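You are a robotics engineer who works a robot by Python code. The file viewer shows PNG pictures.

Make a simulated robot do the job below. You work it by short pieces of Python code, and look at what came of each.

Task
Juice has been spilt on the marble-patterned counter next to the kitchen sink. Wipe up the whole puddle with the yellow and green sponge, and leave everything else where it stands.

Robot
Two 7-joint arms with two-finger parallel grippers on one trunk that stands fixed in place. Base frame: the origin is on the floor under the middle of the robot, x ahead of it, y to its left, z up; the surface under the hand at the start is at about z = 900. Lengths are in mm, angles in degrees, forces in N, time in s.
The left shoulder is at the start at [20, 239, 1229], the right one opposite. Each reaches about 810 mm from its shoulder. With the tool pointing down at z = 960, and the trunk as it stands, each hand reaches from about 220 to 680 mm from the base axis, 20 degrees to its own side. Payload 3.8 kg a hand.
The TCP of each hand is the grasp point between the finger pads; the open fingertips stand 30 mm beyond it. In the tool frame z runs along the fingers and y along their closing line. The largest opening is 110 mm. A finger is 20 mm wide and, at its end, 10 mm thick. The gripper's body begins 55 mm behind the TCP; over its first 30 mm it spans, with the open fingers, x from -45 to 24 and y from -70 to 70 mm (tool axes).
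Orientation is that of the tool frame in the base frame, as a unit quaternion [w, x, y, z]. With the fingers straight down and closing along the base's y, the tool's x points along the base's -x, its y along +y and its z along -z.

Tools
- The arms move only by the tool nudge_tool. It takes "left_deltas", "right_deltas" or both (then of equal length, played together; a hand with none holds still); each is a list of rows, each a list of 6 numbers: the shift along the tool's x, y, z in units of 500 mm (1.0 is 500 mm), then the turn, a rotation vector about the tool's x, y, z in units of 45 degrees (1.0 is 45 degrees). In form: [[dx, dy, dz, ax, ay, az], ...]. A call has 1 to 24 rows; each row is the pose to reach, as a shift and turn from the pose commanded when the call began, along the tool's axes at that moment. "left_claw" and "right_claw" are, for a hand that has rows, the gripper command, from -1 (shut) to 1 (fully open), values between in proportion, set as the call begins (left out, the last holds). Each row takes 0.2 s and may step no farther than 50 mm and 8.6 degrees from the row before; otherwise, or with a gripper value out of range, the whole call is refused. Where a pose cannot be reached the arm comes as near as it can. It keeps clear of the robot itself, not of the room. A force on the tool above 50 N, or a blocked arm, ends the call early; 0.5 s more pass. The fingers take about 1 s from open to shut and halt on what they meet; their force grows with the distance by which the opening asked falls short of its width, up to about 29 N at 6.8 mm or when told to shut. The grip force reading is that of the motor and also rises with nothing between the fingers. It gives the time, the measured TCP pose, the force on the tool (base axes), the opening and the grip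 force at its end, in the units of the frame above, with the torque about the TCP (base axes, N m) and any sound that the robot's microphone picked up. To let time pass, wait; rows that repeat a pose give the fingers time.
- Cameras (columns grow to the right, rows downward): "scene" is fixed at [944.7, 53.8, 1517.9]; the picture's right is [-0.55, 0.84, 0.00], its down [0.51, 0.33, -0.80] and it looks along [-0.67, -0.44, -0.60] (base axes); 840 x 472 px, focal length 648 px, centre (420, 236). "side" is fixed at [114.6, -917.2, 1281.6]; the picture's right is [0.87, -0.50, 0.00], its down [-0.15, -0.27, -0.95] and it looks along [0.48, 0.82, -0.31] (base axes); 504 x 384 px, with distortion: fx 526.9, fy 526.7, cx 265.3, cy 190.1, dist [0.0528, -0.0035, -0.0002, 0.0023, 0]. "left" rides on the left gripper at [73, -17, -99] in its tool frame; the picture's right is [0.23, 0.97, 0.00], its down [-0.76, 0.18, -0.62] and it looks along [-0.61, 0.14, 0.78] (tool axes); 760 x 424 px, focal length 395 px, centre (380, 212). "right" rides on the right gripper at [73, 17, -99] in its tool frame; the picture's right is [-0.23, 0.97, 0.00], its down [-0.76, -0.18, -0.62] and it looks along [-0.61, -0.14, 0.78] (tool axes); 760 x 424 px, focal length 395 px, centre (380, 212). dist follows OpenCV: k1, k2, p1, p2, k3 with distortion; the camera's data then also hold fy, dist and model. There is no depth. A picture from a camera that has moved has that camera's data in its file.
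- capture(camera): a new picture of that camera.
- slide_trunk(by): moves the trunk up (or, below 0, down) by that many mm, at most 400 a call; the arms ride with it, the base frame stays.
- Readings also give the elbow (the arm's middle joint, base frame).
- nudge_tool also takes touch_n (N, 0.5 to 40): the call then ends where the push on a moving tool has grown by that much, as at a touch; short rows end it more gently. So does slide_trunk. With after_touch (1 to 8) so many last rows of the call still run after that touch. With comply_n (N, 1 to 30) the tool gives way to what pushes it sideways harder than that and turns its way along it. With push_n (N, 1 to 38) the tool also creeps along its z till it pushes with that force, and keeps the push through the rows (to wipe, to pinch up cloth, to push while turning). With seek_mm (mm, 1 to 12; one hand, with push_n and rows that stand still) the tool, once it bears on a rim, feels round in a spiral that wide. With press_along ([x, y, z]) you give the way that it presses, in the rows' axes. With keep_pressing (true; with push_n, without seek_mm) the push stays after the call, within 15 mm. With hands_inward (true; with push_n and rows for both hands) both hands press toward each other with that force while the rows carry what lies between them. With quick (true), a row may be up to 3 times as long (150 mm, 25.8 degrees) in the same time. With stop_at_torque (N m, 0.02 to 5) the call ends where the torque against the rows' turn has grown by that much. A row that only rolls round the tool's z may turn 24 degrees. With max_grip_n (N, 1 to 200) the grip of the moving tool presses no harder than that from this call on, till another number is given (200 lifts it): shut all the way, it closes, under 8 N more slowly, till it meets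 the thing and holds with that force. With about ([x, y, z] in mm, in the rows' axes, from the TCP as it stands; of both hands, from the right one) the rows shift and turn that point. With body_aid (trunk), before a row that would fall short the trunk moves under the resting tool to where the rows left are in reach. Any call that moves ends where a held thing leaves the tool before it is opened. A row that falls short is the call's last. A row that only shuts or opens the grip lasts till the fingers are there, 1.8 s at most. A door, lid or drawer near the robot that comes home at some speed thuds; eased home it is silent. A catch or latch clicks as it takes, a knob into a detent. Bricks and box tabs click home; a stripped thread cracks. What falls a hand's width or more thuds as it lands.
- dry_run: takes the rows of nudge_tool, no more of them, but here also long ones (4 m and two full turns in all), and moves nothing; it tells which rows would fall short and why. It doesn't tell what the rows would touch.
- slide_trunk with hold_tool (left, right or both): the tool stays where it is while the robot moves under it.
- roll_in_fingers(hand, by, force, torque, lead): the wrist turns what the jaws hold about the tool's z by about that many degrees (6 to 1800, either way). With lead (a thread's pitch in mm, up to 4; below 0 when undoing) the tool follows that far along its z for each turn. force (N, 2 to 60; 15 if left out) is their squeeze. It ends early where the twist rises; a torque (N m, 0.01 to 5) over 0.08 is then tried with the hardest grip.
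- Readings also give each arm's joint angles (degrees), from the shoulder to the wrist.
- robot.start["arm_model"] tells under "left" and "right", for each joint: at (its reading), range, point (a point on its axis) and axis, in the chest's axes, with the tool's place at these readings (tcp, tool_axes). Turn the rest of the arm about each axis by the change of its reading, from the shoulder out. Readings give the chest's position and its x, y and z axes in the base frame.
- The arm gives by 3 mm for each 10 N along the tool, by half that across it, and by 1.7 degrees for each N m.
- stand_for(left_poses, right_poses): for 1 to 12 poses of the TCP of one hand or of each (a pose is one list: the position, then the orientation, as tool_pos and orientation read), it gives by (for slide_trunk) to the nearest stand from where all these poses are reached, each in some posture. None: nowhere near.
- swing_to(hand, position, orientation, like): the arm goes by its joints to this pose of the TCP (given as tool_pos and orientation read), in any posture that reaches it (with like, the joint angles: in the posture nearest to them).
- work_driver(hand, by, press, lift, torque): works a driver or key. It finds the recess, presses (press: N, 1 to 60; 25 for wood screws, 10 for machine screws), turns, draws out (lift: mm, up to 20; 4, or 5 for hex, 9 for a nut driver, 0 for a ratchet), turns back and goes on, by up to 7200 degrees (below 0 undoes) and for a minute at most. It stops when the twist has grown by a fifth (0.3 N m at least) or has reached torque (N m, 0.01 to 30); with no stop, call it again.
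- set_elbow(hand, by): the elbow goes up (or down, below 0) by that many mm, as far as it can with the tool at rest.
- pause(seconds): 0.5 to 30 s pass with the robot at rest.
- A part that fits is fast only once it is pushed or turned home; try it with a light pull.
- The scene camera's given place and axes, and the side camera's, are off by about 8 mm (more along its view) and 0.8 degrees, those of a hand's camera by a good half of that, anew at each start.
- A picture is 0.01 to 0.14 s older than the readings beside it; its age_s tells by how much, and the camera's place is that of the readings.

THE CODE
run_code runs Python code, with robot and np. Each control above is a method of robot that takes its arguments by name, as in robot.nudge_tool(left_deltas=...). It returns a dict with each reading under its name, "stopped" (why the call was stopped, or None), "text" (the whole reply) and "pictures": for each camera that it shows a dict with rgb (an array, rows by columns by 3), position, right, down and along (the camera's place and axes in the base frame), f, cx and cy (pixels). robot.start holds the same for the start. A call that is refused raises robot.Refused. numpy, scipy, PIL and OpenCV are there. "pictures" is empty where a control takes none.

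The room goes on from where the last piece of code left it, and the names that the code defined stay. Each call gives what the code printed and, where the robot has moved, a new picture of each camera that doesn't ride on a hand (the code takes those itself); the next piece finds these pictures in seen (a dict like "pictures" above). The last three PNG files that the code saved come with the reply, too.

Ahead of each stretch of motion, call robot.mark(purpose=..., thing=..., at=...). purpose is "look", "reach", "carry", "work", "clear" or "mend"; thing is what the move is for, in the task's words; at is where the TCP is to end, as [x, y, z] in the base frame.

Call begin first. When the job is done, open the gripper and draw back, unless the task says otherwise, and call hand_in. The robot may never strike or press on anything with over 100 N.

Request:
begin()

```text
The code runs in /workdir/runs/start0.
time_s: 0.0
left_tool_pos: [421.9, -21.9, 1140.8]
left_orientation: [0.0, -0.001, 1.0, 0.0]
left_contact_force: [0.1, 0.8, -0.7]
left_moment: [-0.01, 0.04, -0.01]
left_gripper_width: 110.2
left_grasp_force: 0.1
left_joint angles: [93.6, 8.3, -76.5, 87.5, -87.0, 104.1, -99.9]
left_elbow: [342.2, 259.3, 1253.4]
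right_tool_pos: [383.3, -449.8, 1134.7]
right_orientation: [0.0, 0.001, 1.0, 0.0]
right_contact_force: [0.1, 0.3, 0.3]
right_moment: [0.02, -0.04, 0.01]
right_gripper_width: 110.1
right_grasp_force: 0.1
right_joint angles: [-19.4, 116.4, 17.1, 103.3, 113.4, -80.6, 19.7]
right_elbow: [96.4, -523.4, 1363.0]
trunk travel left (down, up): [-326.0, 244.0]
chest position: [-0.4, -0.9, 1230.2]
chest axes: [[1.0, 0.0002, 0.0], [-0.0002, 1.0, 0.0], [0.0, 0.0, 1.0]]
at 0 s; pictures: scene, side
```

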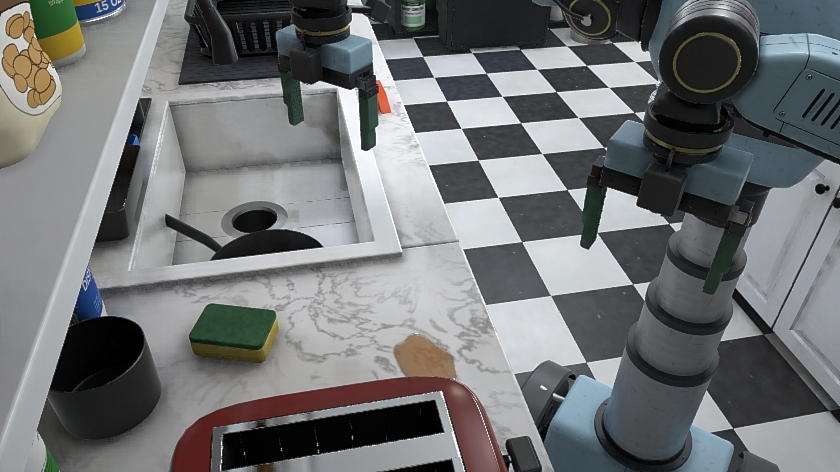

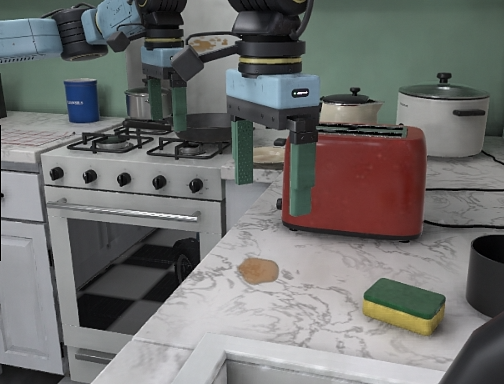

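```python
from PIL import Image
import cv2
print(robot.start.keys())
P={}
for c in ['scene','side','left','right']:
    r=robot.capture(camera=c)
    p=r['pictures'][c]; P[c]=p
    print(c,{k:v for k,v in p.items() if k!='rgb'})
def sv(a,name,s=1):
    im=Image.fromarray(a.astype(np.uint8))
    if s!=1: im=im.resize((int(im.width*s),int(im.height*s)),Image.LANCZOS)
    im.save(name)
sv(P['left']['rgb'],'l.png',1.5); sv(P['right']['rgb'],'r.png',1.5); sv(P['scene']['rgb'],'s.png',2)
print(robot.start['arm_model'])
```

```text
dict_keys(['stopped', 'text', 'time_s', 'left_tool_pos', 'left_orientation', 'left_contact_force', 'left_moment', 'left_gripper_width', 'left_grasp_force', 'left_joint angles', 'left_elbow', 'right_tool_pos', 'right_orientation', 'right_contact_force', 'right_moment', 'right_gripper_width', 'right_grasp_force', 'right_joint angles', 'right_elbow', 'trunk travel left (down, up)', 'chest position', 'chest axes', 'pictures', 'arm_model'])
scene {'position': array([ 944.7,   53.8, 1517.9]), 'right': array([-0.548 ,  0.8365,  0.    ]), 'down': array([ 0.5058,  0.3314, -0.7964]), 'along': array([-0.6662, -0.4365, -0.6047]), 'f': 648.4, 'cx': 420.0, 'cy': 236.0, 'age_s': 0.114}
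side {'position': array([ 114.6, -917.2, 1281.6]), 'right': array([ 0.8662, -0.4996,  0.    ]), 'down': array([-0.153 , -0.2653, -0.9519]), 'along': array([ 0.4756,  0.8246, -0.3063]), 'f': 526.9, 'cx': 265.3, 'cy': 190.1, 'fy': 526.7, 'dist': array([ 0.0528, -0.0035, -0.0002,  0.0023,  0.    ]), 'model': 'radial', 'age_s': 0.118}
left {'position': array([ 348.1,  -38. , 1239.2]), 'right': array([-0.2282,  0.9736, -0.001 ]), 'down': array([0.7613, 0.1791, 0.6231]), 'along': array([ 0.6069,  0.1415, -0.7821]), 'f': 395.3, 'cx': 380.0, 'cy': 212.0, 'age_s': 0.031}
right {'position': array([ 312.2, -431.7, 1233.6]), 'right': array([2.276e-01, 9.738e-01, 2.000e-04]), 'down': array([ 0.762 , -0.1782,  0.6226]), 'along': array([ 0.6063, -0.1415, -0.7825]), 'f': 395.3, 'cx': 380.0, 'cy': 212.0, 'age_s': 0.031}
{'left': {'at': [93.56, 8.32, -76.51, 87.54, -87.04, 104.09, -99.94], 'range': [[-66.0, 170.0], [-23.0, 147.0], [-147.0, 147.0], [2.0, 144.0], [-164.0, 164.0], [-115.0, 115.0], [-172.0, 172.0]], 'point': [[20.0, 169.8, 0.0], [20.0, 238.8, 0.0], [115.5, 252.8, 5.9], [342.1, 257.0, 26.9], [387.2, 171.5, 51.7], [421.2, -21.7, 101.0], [421.3, -21.8, 46.0]], 'axis': [[0.0, -1.0, 0.0], [-0.062, 0.0, 0.9981], [-0.9876, -0.1447, -0.0614], [0.094, -0.2308, -0.9685], [-0.1683, 0.9551, -0.2439], [0.9848, 0.1737, 0.0008], [-0.0008, 0.0003, 1.0]], 'slides': [False, False, False, False, False, False, False], 'tcp': [421.4, -21.8, -89.0], 'tool_axes': [[-1.0, -0.0012, -0.0008], [-0.0012, 1.0, -0.0003], [0.0008, -0.0003, -1.0]]}, 'right': {'at': [-19.41, 116.4, 17.08, 103.3, 113.43, -80.55, 19.71], 'range': [[-66.0, 170.0], [-23.0, 147.0], [-147.0, 147.0], [2.0, 144.0], [-164.0, 164.0], [-115.0, 115.0], [-172.0, 172.0]], 'point': [[20.0, -169.8, 0.0], [20.0, -238.8, 0.0], [34.3, -325.4,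 40.6], [96.9, -523.7, 133.2], [196.3, -516.9, 129.1], [384.2, -449.5, 95.9], [384.2, -449.5, 40.9]], 'axis': [[0.0, -1.0, 0.0], [-0.9432, 0.0, 0.3323], [0.1478, -0.8957, 0.4194], [0.0074, 0.4251, 0.9051], [0.9285, 0.3331, -0.1641], [0.3377, -0.9413, 0.0], [0.0, 0.0, -1.0]], 'slides': [False, False, False, False, False, False, False], 'tcp': [384.2, -449.5, -94.1], 'tool_axes': [[-1.0, -0.0005, 0.0], [-0.0005, 1.0, 0.0], [0.0, 0.0, -1.0]]}}
at 0 s; pictures: l.png, r.png, s.png
```

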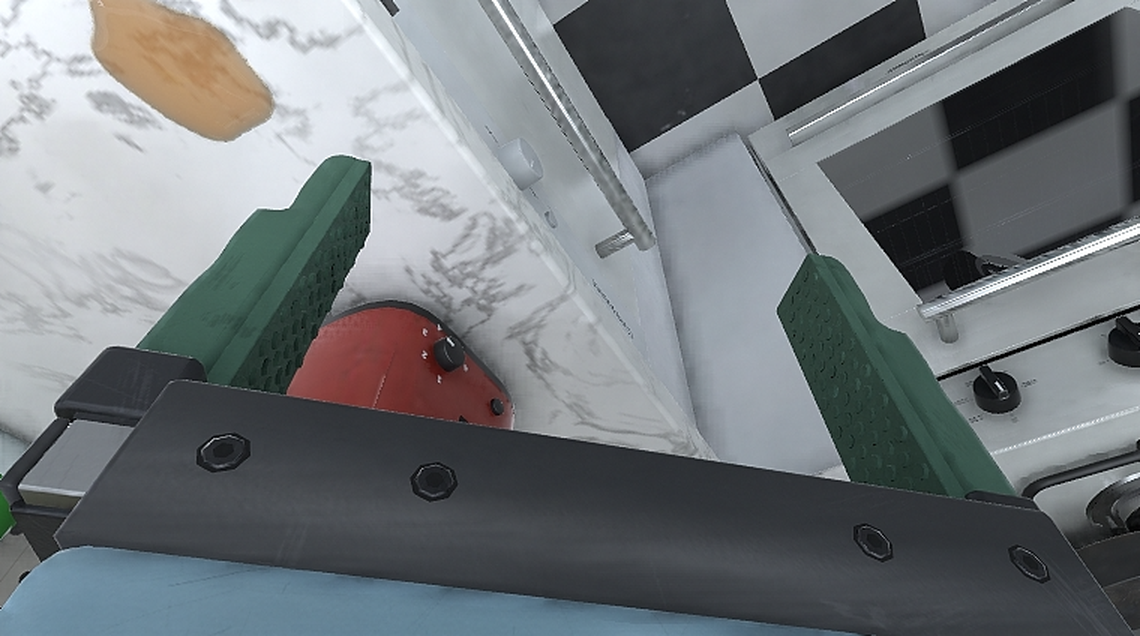

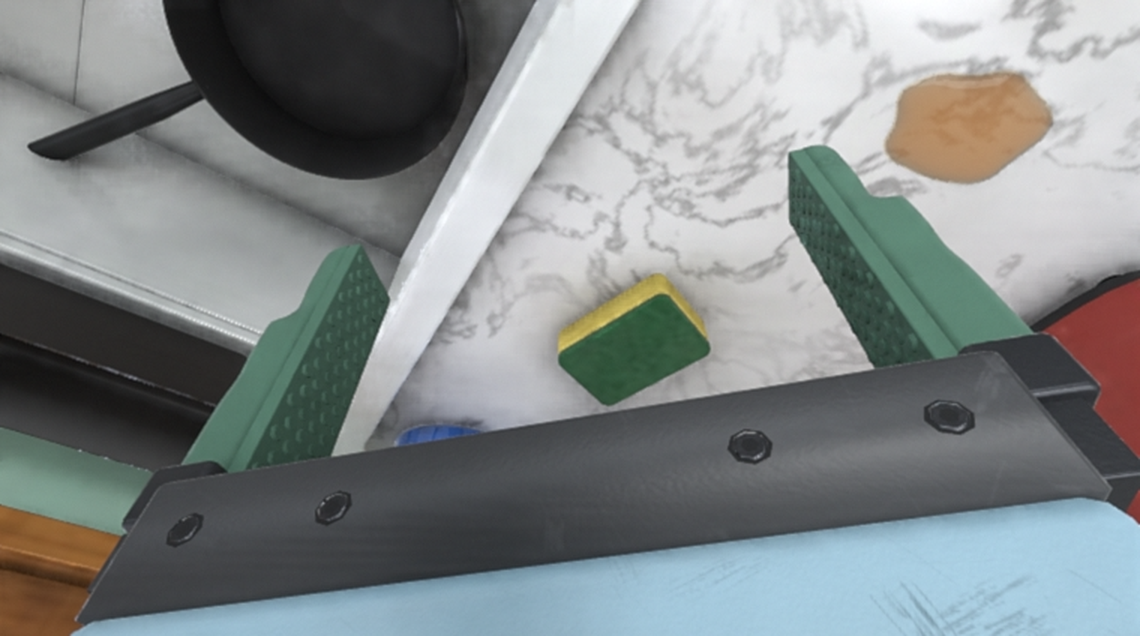

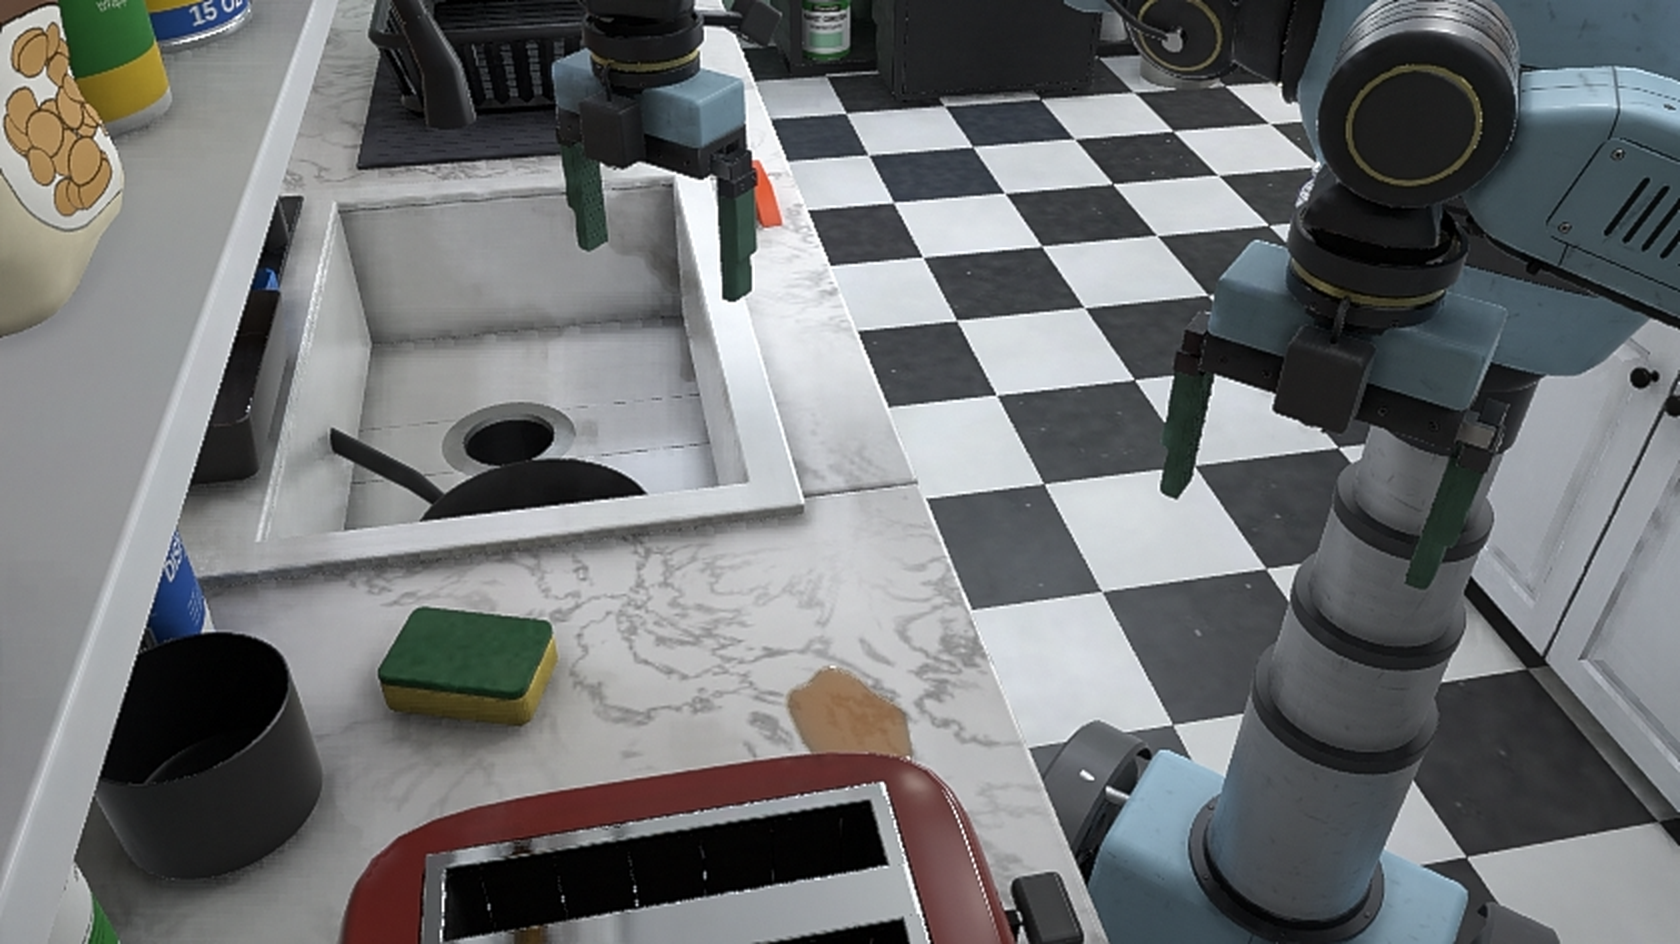

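```python
def ray(p,u,v):
    if 'dist' in p:
        K=np.array([[p['f'],0,p['cx']],[0,p['fy'],p['cy']],[0,0,1]])
        x,y=cv2.undistortPoints(np.array([[[u,v]]],float),K,np.array(p['dist']))[0,0]
    else:
        x=(u-p['cx'])/p['f']; y=(v-p['cy'])/p['f']
    d=np.array(p['along'])+x*np.array(p['right'])+y*np.array(p['down'])
    return np.array(p['position'],float),d/np.linalg.norm(d)
def onz(p,u,v,z):
    o,d=ray(p,u,v); return o+d*(z-o[2])/d[2]
def tri(obs):
    A=np.zeros((3,3));b=np.zeros(3);R=[]
    for p,u,v in obs:
        o,d=ray(p,u,v);M=np.eye(3)-np.outer(d,d);A+=M;b+=M@o;R.append((o,M))
    x=np.linalg.solve(A,b)
    return x,[round(float(np.linalg.norm(M@(x-o))),1) for o,M in R]
def proj(p,X):
    X=np.asarray(X,float)-np.array(p['position'])
    z=X@np.array(p['along']); x=X@np.array(p['right'])/z; y=X@np.array(p['down'])/z
    if 'dist' in p:
        k1,k2,p1,p2,k3=p['dist']; r2=x*x+y*y; s=1+k1*r2+k2*r2*r2
        x,y=x*s+2*p1*x*y+p2*(r2+2*x*x), y*s+p1*(r2+2*y*y)+2*p2*x*y
        return np.stack([x*p['f']+p['cx'],y*p['fy']+p['cy']],-1)
    return np.stack([x*p['f']+p['cx'],y*p['f']+p['cy']],-1)
def ortho(p,z,x0=200,x1=850,y0=-650,y1=150,s=1.3,grid=50):
    # picture: up=+x, left=+y
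    H=int((x1-x0)*s);W=int((y1-y0)*s)
    xs=x1-(np.arange(H)+.5)/s; ys=y1-(np.arange(W)+.5)/s
    X=np.stack(np.broadcast_arrays(xs[:,None],ys[None,:],np.array(z,float)),-1)
    uv=proj(p,X).astype(np.float32)
    zz=(X-np.array(p['position']))@np.array(p['along'])
    uv[zz<=0]=-10
    im=cv2.remap(p['rgb'].astype(np.uint8),uv[...,0],uv[...,1],cv2.INTER_CUBIC)
    im=np.ascontiguousarray(im)
    if grid:
        for x in range(int(np.ceil(x0/grid)*grid),x1,grid):
            r=int((x1-x)*s); im[max(r-0,0):r+1,::3]=(0,120,255); cv2.putText(im,str(x),(2,r-2),0,.4,(255,0,0),1)
        for y in range(int(np.ceil(y0/grid)*grid),y1,grid):
            c=int((y1-y)*s); im[::3,c:c+1]=(0,120,255); cv2.putText(im,str(y),(c+2,10),0,.4,(255,0,0),1)
    return im
def crop(p,u0,u1,v0,v1,s,name):
    a=p['rgb'][v0:v1,u0:u1].astype(np.uint8)
    im=cv2.resize(a,None,fx=s,fy=s,interpolation=cv2.INTER_CUBIC)
    Image.fromarray(im).save(name)
crop(P['scene'],180,300,290,370,8,'c1.png')
crop(P['side'],350,460,265,345,8,'c2.png')
crop(P['right'],360,490,170,280,8,'c3.png')
```

```text
at 0 s; pictures: c1.png, c2.png, c3.png
```

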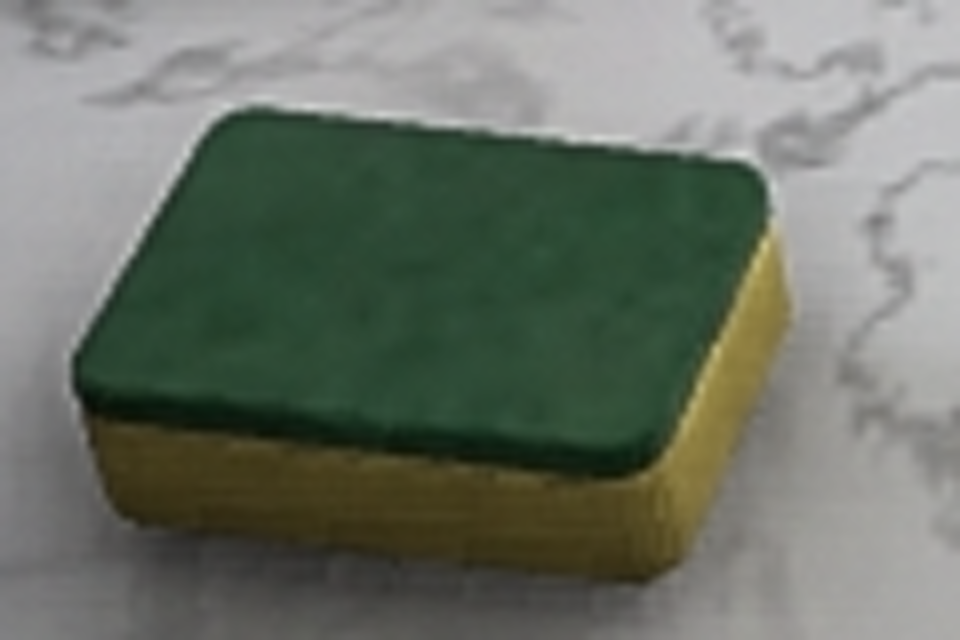

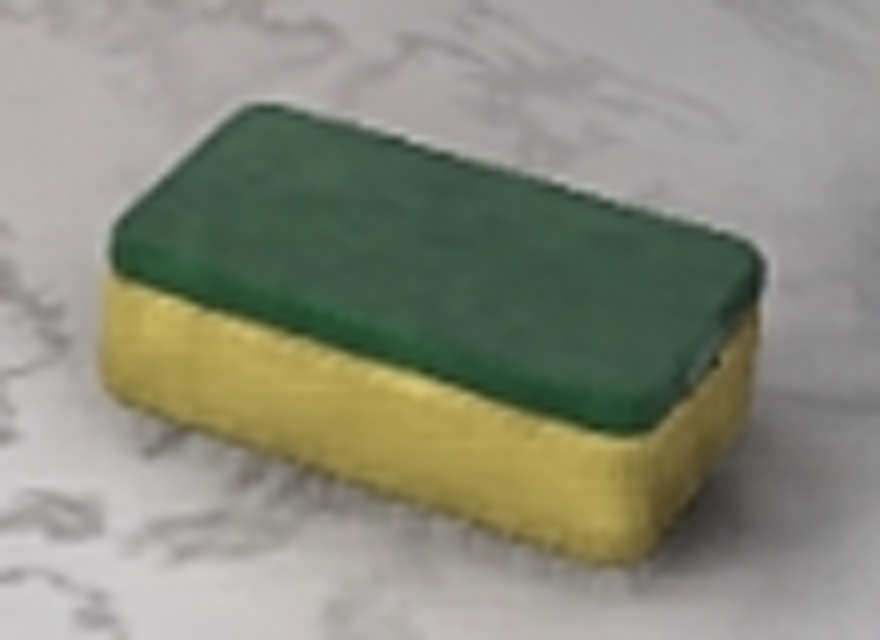

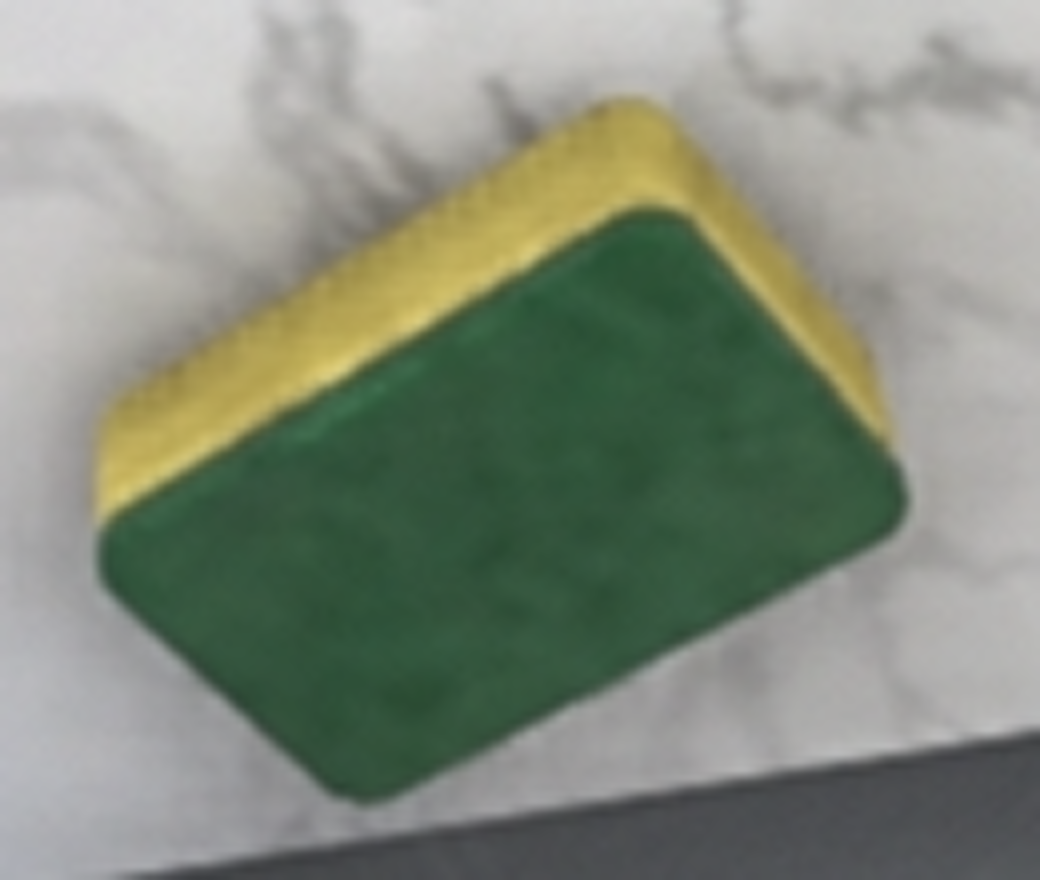

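```python
def cp(o,u,v,s=8): return (o[0]+(u+.5)/s-.5,o[1]+(v+.5)/s-.5)
sc=[(228,100),(795,163),(650,452),(50,385)]   # far-left, far-right, near-right, near-left in scene
sd=[(635,412),(95,238),(255,92),(785,243)]
rt=[(85,560),(660,205),(925,515),(360,820)]
C=[]
for a,b,c in zip(sc,sd,rt):
    x,e=tri([(P['scene'],*cp((180,290),*a)),(P['side'],*cp((350,265),*b)),(P['right'],*cp((360,170),*c))]);C.append(x);print(x.round(1),e)
C=np.array(C);print(C.mean(0),[np.linalg.norm(C[i]-C[(i+1)%4]) for i in range(4)])
for n,o,L in [('scene',(180,290),sc),('side',(350,265),sd),('right',(360,170),rt)]:
    Q=np.array([onz(P[n],*cp(o,*a),930) for a in L]);print(n,Q.round(1).tolist(),Q.mean(0).round(1),[round(np.linalg.norm(Q[i]-Q[(i+1)%4]),1) for i in range(4)], [round(np.degrees(np.arctan2(*(Q[(i+1)%4]-Q[i])[1::-1])),1) for i in range(4)])
sv(ortho(P['scene'],900),'o1.png');sv(ortho(P['right'],900),'o2.png');sv(np.hstack([ortho(P['left'],900,y0=-450),ortho(P['side'],900,y0=-450)]),'o3.png')
```

```text
[ 578.4 -512.5  934.2] [6.6, 5.2, 8.4]
[ 538.4 -430.1  934.3] [3.8, 5.8, 5.5]
[ 596.2 -404.4  934.3] [3.5, 5.6, 6.3]
[ 637.  -487.6  934. ] [6.1, 5.4, 8.9]
[ 587.50153916 -458.65166321  934.20954699] [np.float64(91.56983812294057), np.float64(63.216999807317954), np.float64(92.6971207748576), np.float64(63.57376158570163)]
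scene [[571.4, -525.8, 930.0], [531.1, -437.0, 930.0], [590.5, -411.5, 930.0], [631.3, -499.5, 930.0]] [ 581.1 -468.5  930. ] [np.float64(97.5), np.float64(64.6), np.float64(97.0), np.float64(65.5)] [np.float64(114.4), np.float64(23.3), np.float64(-65.1), np.float64(-156.3)]
side [[581.0, -515.2, 930.0], [543.7, -431.8, 930.0], [603.3, -404.6, 930.0], [642.8, -489.3, 930.0]] [ 592.7 -460.2  930. ] [np.float64(91.3), np.float64(65.5), np.float64(93.5), np.float64(67.0)] [np.float64(114.1), np.float64(24.6), np.float64(-65.0), np.float64(-157.3)]
right [[580.8, -504.9, 930.0], [541.0, -424.6, 930.0], [597.7, -398.0, 930.0], [637.1, -479.4, 930.0]] [ 589.2 -451.7  930. ] [np.float64(89.6), np.float64(62.7), np.float64(90.5), np.float64(61.9)] [np.float64(116.4), np.float64(25.1), np.float64(-64.2), np.float64(-155.7)]
at 0 s; pictures: o1.png, o2.png, o3.png
```

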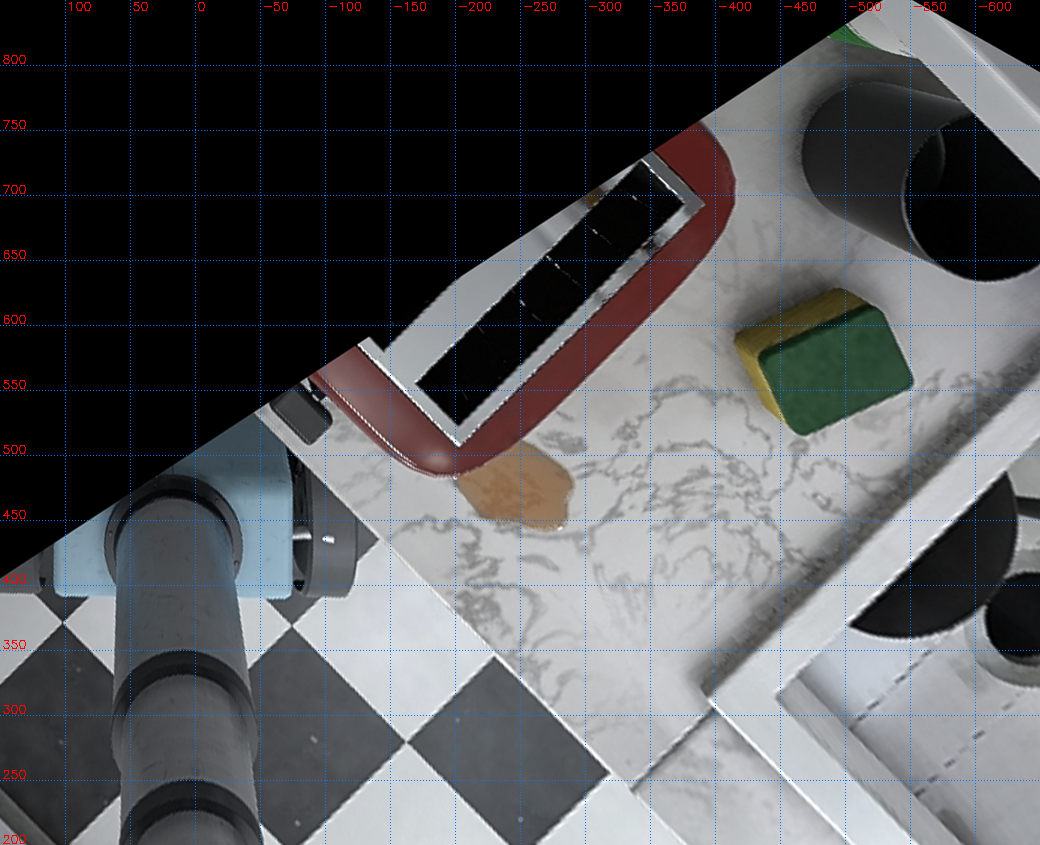

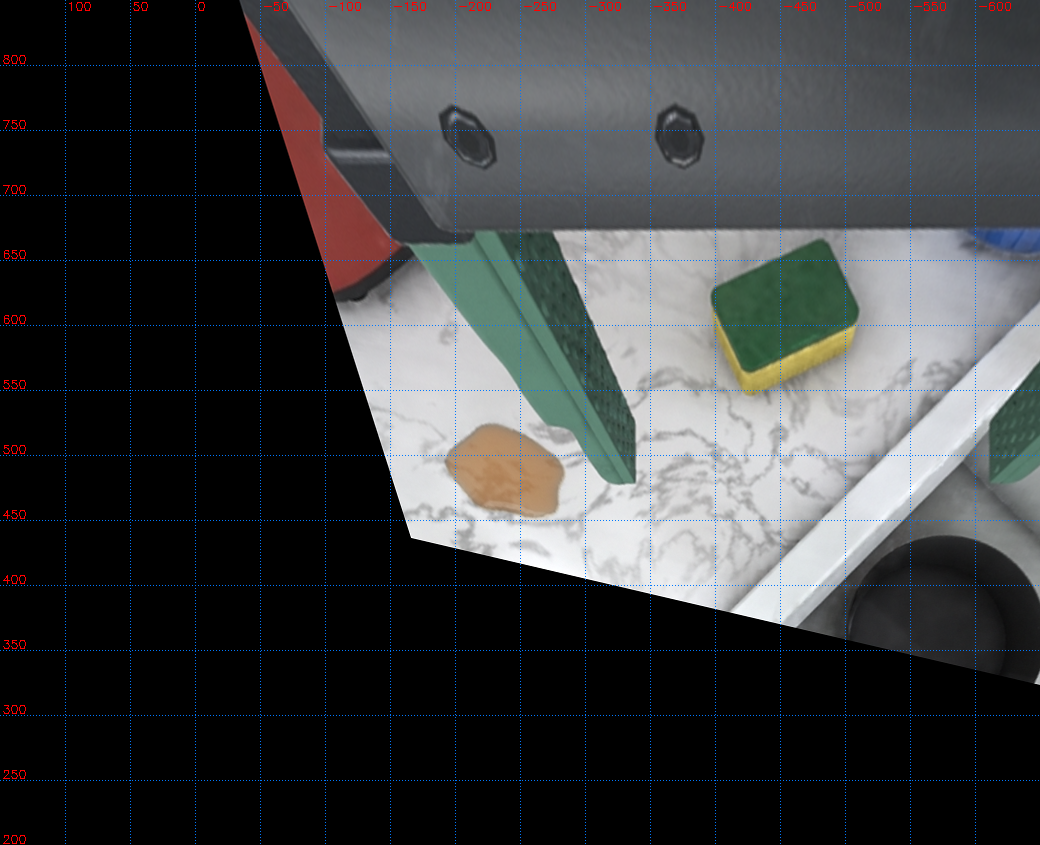

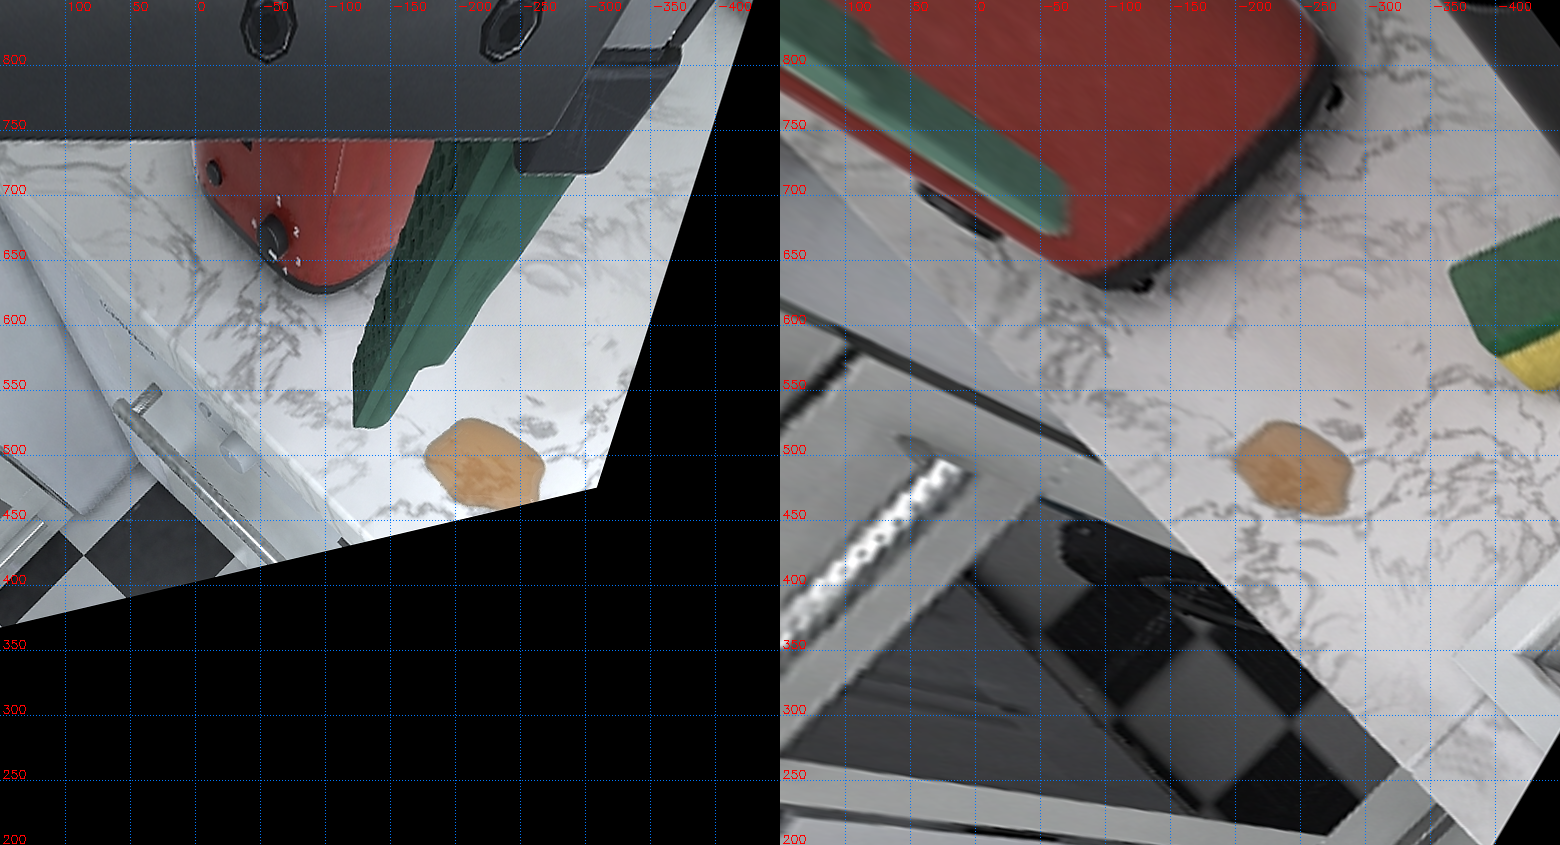

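```python
e0=onz(P['scene'],372,15,900);e1=onz(P['scene'],540,445,900);print(e0,e1)
t=(e1-e0);t/=np.linalg.norm(t);n=np.array([t[1],-t[0],0]);print(t,n)
im=cv2.resize(P['side']['rgb'].astype(np.uint8),None,fx=3,fy=3,interpolation=cv2.INTER_CUBIC)
im2=im.copy()
for z in [1100,1150,1200,1250,1300,1350,1400]:
    a=onz(P['scene'],168,0,z);b=onz(P['scene'],22,471,z)
    print(z,a.round(),b.round(),((a-e0)@n).round(),((b-e0)@n).round(),proj(P['side'],a).round(),proj(P['side'],b).round())
    pts=np.array([proj(P['side'],a+(b-a)*k) for k in np.linspace(0.3,1,30)])
    cv2.polylines(im2,[(pts*3).astype(np.int32)],False,(255,255,0),1)
print('sponge',(np.array([588,-455,900])-e0)@n,(np.array([588,-455,900])-e0)@t)
sv(im,'a.png');sv(im2,'b.png')
crop(P['scene'],0,220,0,472,3,'c1.png')
```

```text
[ -534.95003855 -1079.77641052   900.        ] [511.02242213 -71.6352253  900.        ]
[0.72000769 0.69396608 0.        ] [ 0.69396608 -0.72000769  0.        ]
1100 [   99. -1117.  1100.] [ 876. -334. 1100.] 467.0 443.0 [ -181. -1005.] [484. 132.]
1150 [ 200. -977. 1150.] [ 884. -288. 1150.] 436.0 415.0 [  -3. -185.] [468.  98.]
1200 [ 301. -837. 1200.] [ 893. -242. 1200.] 405.0 387.0 [632. 274.] [454.  67.]
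1250 [ 402. -697. 1250.] [ 901. -195. 1250.] 375.0 359.0 [492.  72.] [440.  37.]
1300 [ 504. -557. 1300.] [ 909. -149. 1300.] 344.0 332.0 [442.  -3.] [427.   8.]
1350 [ 605. -417. 1350.] [ 917. -102. 1350.] 314.0 304.0 [415. -43.] [414. -19.]
1400 [ 706. -277. 1400.] [ 925.  -56. 1400.] 283.0 276.0 [399. -68.] [403. -45.]
sponge 329.44541517706267 1242.1063040809192
at 0 s; pictures: a.png, b.png, c1.png
```

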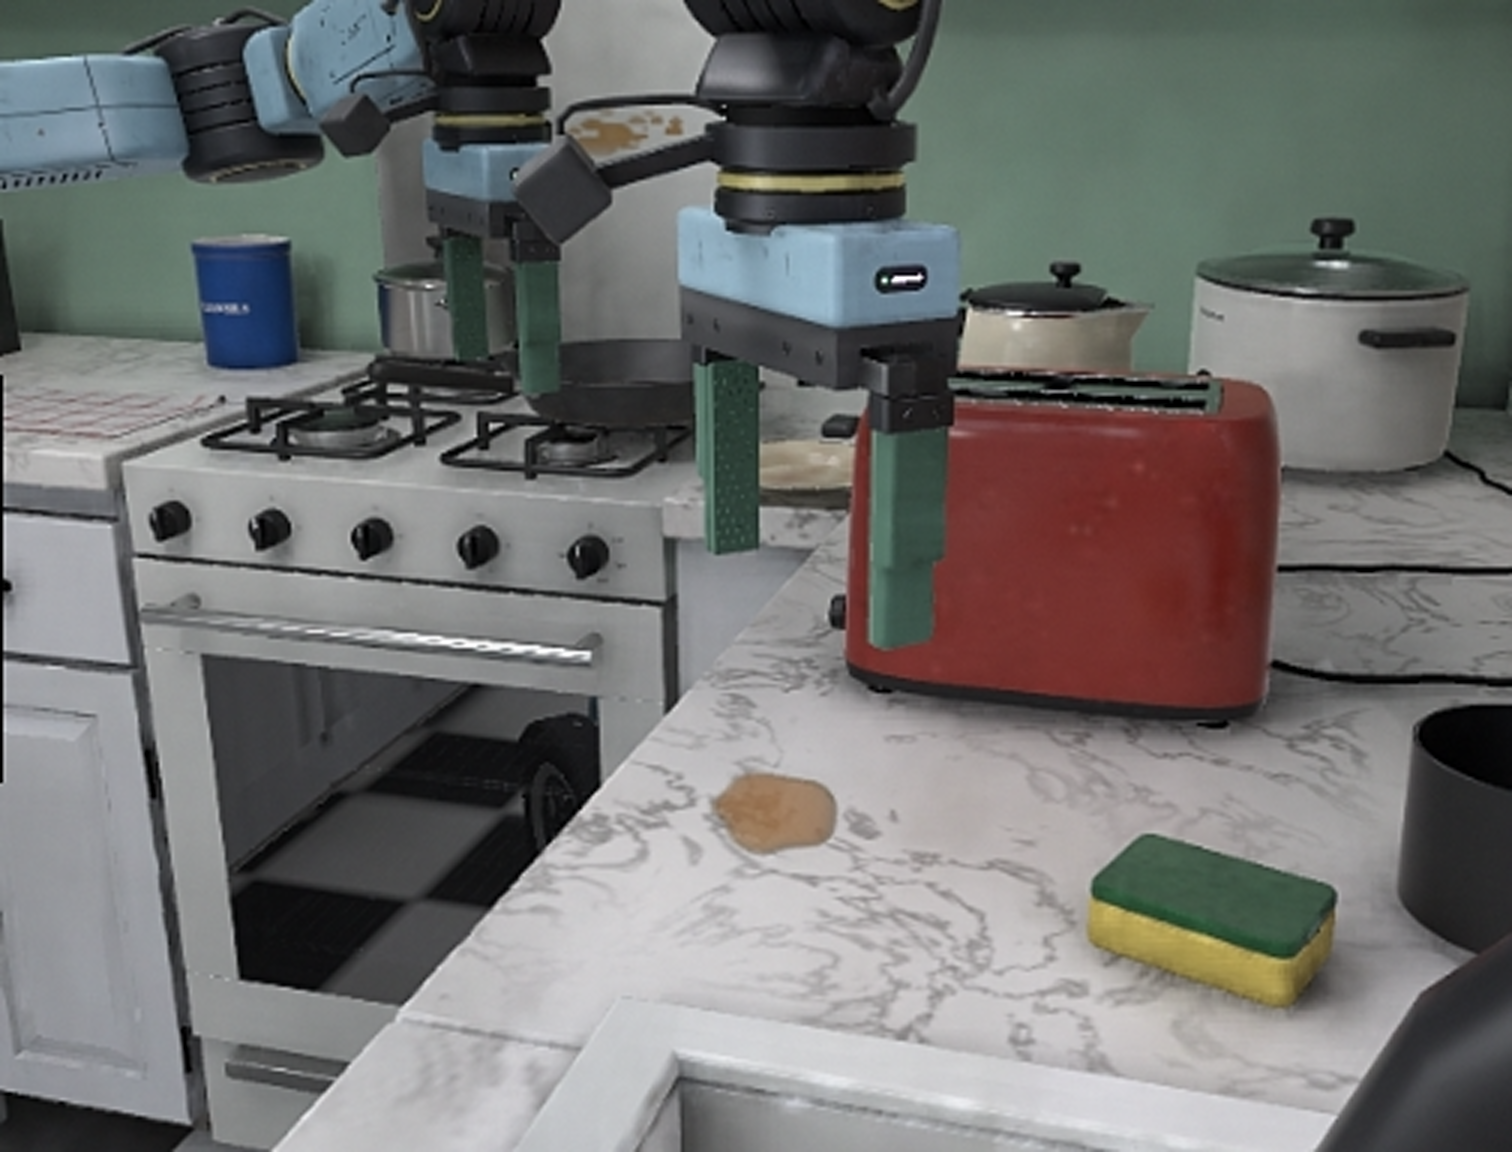

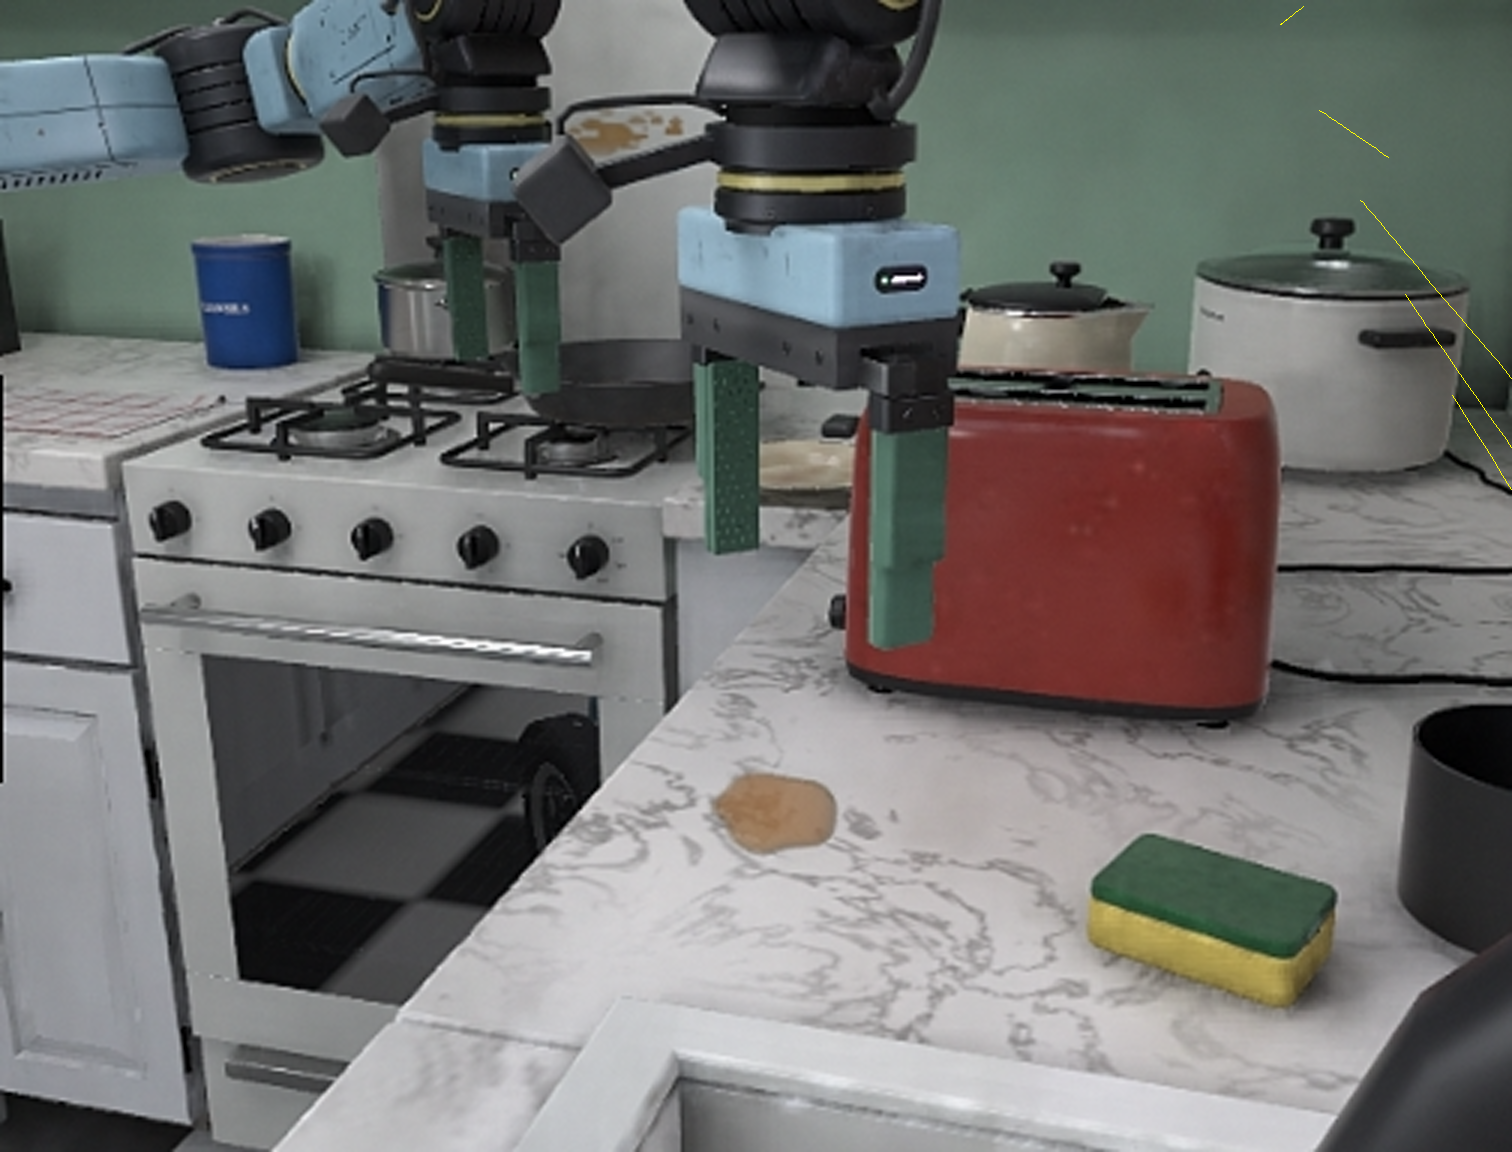

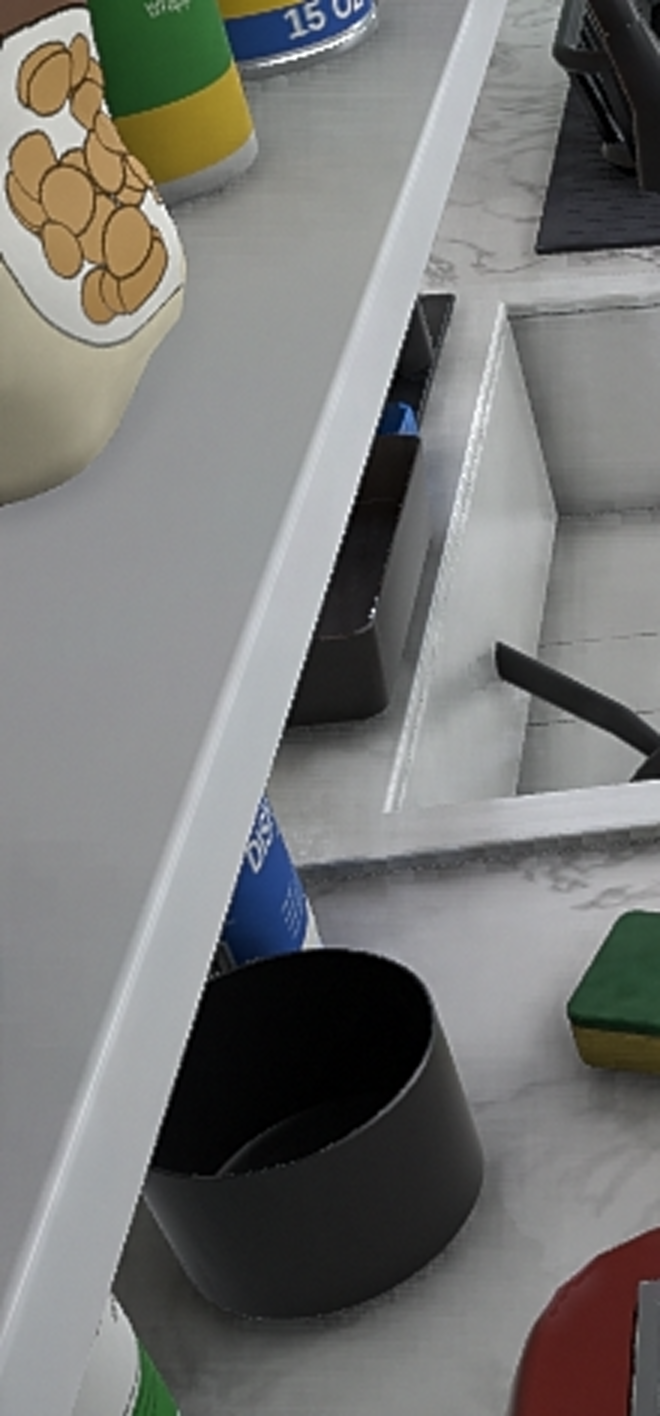

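```python
from scipy.spatial.transform import Rotation as Rot, Slerp
def q2R(q): return Rot.from_quat([q[1],q[2],q[3],q[0]])
def R2q(R):
    q=R.as_quat(); return [float(q[3]),float(q[0]),float(q[1]),float(q[2])]
def down(yang):  # tool y at this base heading, fingers down
    a=np.radians(yang); y=np.array([np.cos(a),np.sin(a),0]); z=np.array([0,0,-1.]); x=np.cross(y,z)
    return Rot.from_matrix(np.stack([x,y,z],1))
def rows(p0,R0,poses):
    return [[*map(float,R0.inv().apply(np.array(p,float)-p0)/500),*map(float,np.degrees((R0.inv()*R).as_rotvec())/45)] for p,R in poses]
def cur(r): return np.array(r['right_tool_pos'],float),q2R(r['right_orientation'])
def bez(ctrl,R0,R1,N,rot_end=1.0):
    ctrl=np.array(ctrl,float); from math import comb
    k=len(ctrl)-1; s=np.linspace(0,1,400)
    B=sum(comb(k,i)*(s**i*(1-s)**(k-i))[:,None]*ctrl[i] for i in range(k+1))
    L=np.r_[0,np.cumsum(np.linalg.norm(np.diff(B,axis=0),axis=1))]
    sl=Slerp([0,1],Rot.concatenate([R0,R1]));out=[]
    for i in range(1,N+1):
        u=i/N; e=0.5*u+0.5*(3*u*u-2*u**3)
        p=np.array([np.interp(e*L[-1],L,B[:,j]) for j in range(3)])
        out.append((p,sl(min(1,e/rot_end))))
    return out
last=robot.start
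p0,R0=cur(last)
Rg=down(25)
path=bez([p0,[470,-450,1050],[575,-452,1005]],R0,Rg,11)
full=path+[([588,-455,975],Rg),([588,-455,940],Rg)]
print(robot.dry_run(right_deltas=rows(p0,R0,full))['text'])
print(robot.stand_for(right_poses=[[588,-455,938,*R2q(Rg)],[588,-455,1000,*R2q(Rg)],[540,-186,938,*R2q(down(45))],[420,-300,938,*R2q(down(45))]])['text'])
```

```text
right hand would fall short: row 10, 11, 12, 13 (row 10: joint 1, 2 at its end (1 is at the shoulder); short by 6.0 mm and 1.0 degrees; another posture of the arm reaches the last pose; with body_aid the robot looks for a place from which the rows are in reach)
by: None
at 0 s; pictures: scene, side
```

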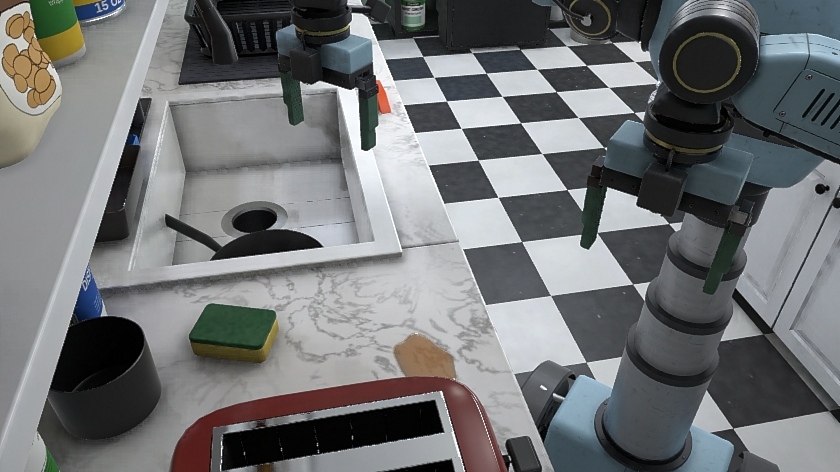

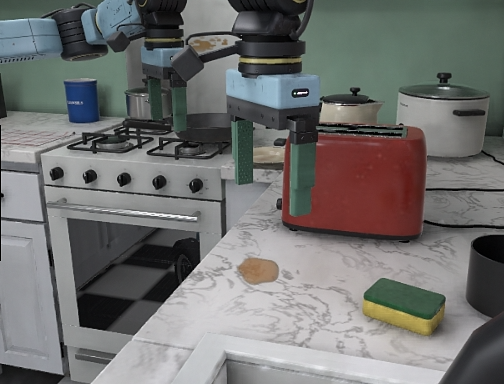

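```python
from scipy.optimize import least_squares
M=robot.start['arm_model']['right']
chest=np.array(robot.start['chest position'])
def fk(q,dz=0,M=M):
    R=np.eye(3);T=np.zeros(3);pts=[]
    for i in range(7):
        a=np.array(M['axis'][i]);a=a/np.linalg.norm(a);p=np.array(M['point'][i])
        pts.append(R@p+T)
        Ri=Rot.from_rotvec(a*np.radians(q[i]-M['at'][i])).as_matrix()
        T=R@(p-Ri@p)+T;R=R@Ri
    off=chest+[0,0,dz]
    return R@np.array(M['tcp'])+T+off,R@np.array(M['tool_axes']).T,np.array(pts)+off
lo,hi=np.array(M['range']).T
def ik(p,R,q0,dz=0,w=0.003):
    def f(q):
        a,B,_=fk(q,dz)
        return np.r_[a-p,np.degrees((Rot.from_matrix(B)*R.inv()).as_rotvec())*5,w*(q-q0)]
    s=least_squares(f,np.clip(q0,lo+2.1,hi-2.1),bounds=(lo+2,hi-2))
    return s.x,np.linalg.norm(s.fun[:3]),np.linalg.norm(s.fun[3:6])/5
q0=np.array(M['at'])
qa=np.array([80,30,-70,30,-90,90,0.]); qb=np.array([80,30,70,30,90,-90,0.])
np.set_printoptions(suppress=True,precision=1,linewidth=160)
for dz in [0,-50,-100,-150,-200,-250]:
    for nm,qq in [('cur',q0),('b',qb)]:
        for p in [[588,-455,938],[588,-455,985]]:
            q,e,a=ik(np.array(p),Rg,qq,dz);print(dz,nm,p,q,round(e,1),round(a,1),fk(q,dz)[2][3])
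```

```text
0 cur [588, -455, 938] [-64.  145.   13.9  67.7 143.8 -46.3  62.8] 56.6 5.8 [ 273.2 -418.8 1322. ]
0 cur [588, -455, 985] [-64.  145.   18.3  61.7 142.4 -54.9  62.1] 37.5 4.3 [ 274.1 -417.  1323.1]
0 b [588, -455, 938] [ 65.7  21.4  -1.6  27.5  10.1 -94.5  46.8] 0.0 0.0 [ 305.7 -356.6 1133.6]
0 b [588, -455, 985] [  67.    22.1   -2.    33.9   10.5 -102.2   47.4] 0.0 0.0 [ 306.4 -360.3 1140.7]
-50 cur [588, -455, 938] [-64.  145.   18.6  61.3 142.2 -55.5  62.1] 36.5 4.2 [ 274.1 -416.9 1273.2]
-50 cur [588, -455, 985] [-64.  145.   24.   55.  139.7 -64.7  61.6] 23.0 2.8 [ 275.  -414.7 1274.7]
-50 b [588, -455, 938] [  67.2   22.2   -2.    34.2   10.6 -102.6   47.5] 0.0 0.0 [ 306.6 -360.5 1091.6]
-50 b [588, -455, 985] [  70.9   22.8   -3.3   36.1   10.9 -108.    47.8] 0.0 0.0 [ 310.7 -363.1 1110.8]
-100 cur [588, -455, 938] [-64.  145.   24.4  54.6 139.4 -65.3  61.6] 22.3 2.8 [ 275.1 -414.6 1224.9]
-100 cur [588, -455, 985] [-64.  145.   31.3  48.3 135.3 -74.5  61.2] 14.2 1.8 [ 276.  -412.  1227.1]
-100 b [588, -455, 938] [  71.2   22.8   -3.4   36.1   11.  -108.3   47.8] 0.0 0.0 [ 311.1 -363.3 1062.3]
-100 b [588, -455, 985] [  76.7   23.1   -5.    34.7   10.9 -112.    47.6] 0.0 0.0 [ 315.9 -364.  1090.6]
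-150 cur [588, -455, 938] [-64.  145.   31.8  47.9 135.  -75.1  61.2] 13.8 1.8 [ 276.1 -411.8 1177.3]
-150 cur [588, -455, 985] [-64.  145.   40.6  42.  128.8 -83.9  61. ] 10.9 1.4 [ 276.8 -408.8 1180.6]
-150 b [588, -455, 938] [  77.1   23.1   -5.1   34.5   10.8 -112.1   47.6] 0.0 0.0 [ 316.2 -364.  1042.7]
-150 b [588, -455, 985] [  85.3   25.2  -17.1   28.9   20.8 -113.    49.6] 0.0 0.0 [ 316.3 -369.3 1084.2]
-200 cur [588, -455, 938] [-64.  145.   41.2  41.7 128.3 -84.5  61. ] 10.8 1.4 [ 276.8 -408.6 1130.9]
-200 cur [588, -455, 985] [-64.  145.   52.3  36.8 119.7 -92.8  60.9] 12.8 1.7 [ 277.  -405.4 1135.6]
-200 b [588, -455, 938] [  85.9   25.2  -17.4   28.4   20.8 -113.    49.5] 0.0 0.0 [ 316.4 -368.9 1037.2]
-200 b [588, -455, 985] [  99.1   22.1  -21.1   10.9   18.4 -108.6   46.1] 1.4 0.2 [ 314.1 -351.3 1105.3]
-250 cur [588, -455, 938] [-64.  145.   53.1  36.5 119.  -93.3  60.9] 13.0 1.7 [ 277.  -405.2 1086. ]
-250 cur [588, -455, 985] [ -64.   145.    66.5   33.3  107.9 -100.8   61. ] 19.7 2.5 [ 276.1 -402.4 1092.2]
-250 b [588, -455, 938] [  99.5   22.3  -23.3   10.9   20.6 -108.8   46.3] 1.9 0.2 [ 313.8 -351.2 1056.8]
-250 b [588, -455, 985] [ 104.5   22.8  -35.    10.9   31.  -111.4   47.3] 11.0 1.4 [ 307.7 -348.9 1079.7]
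at 0 s; pictures: none, as the robot has not moved
```

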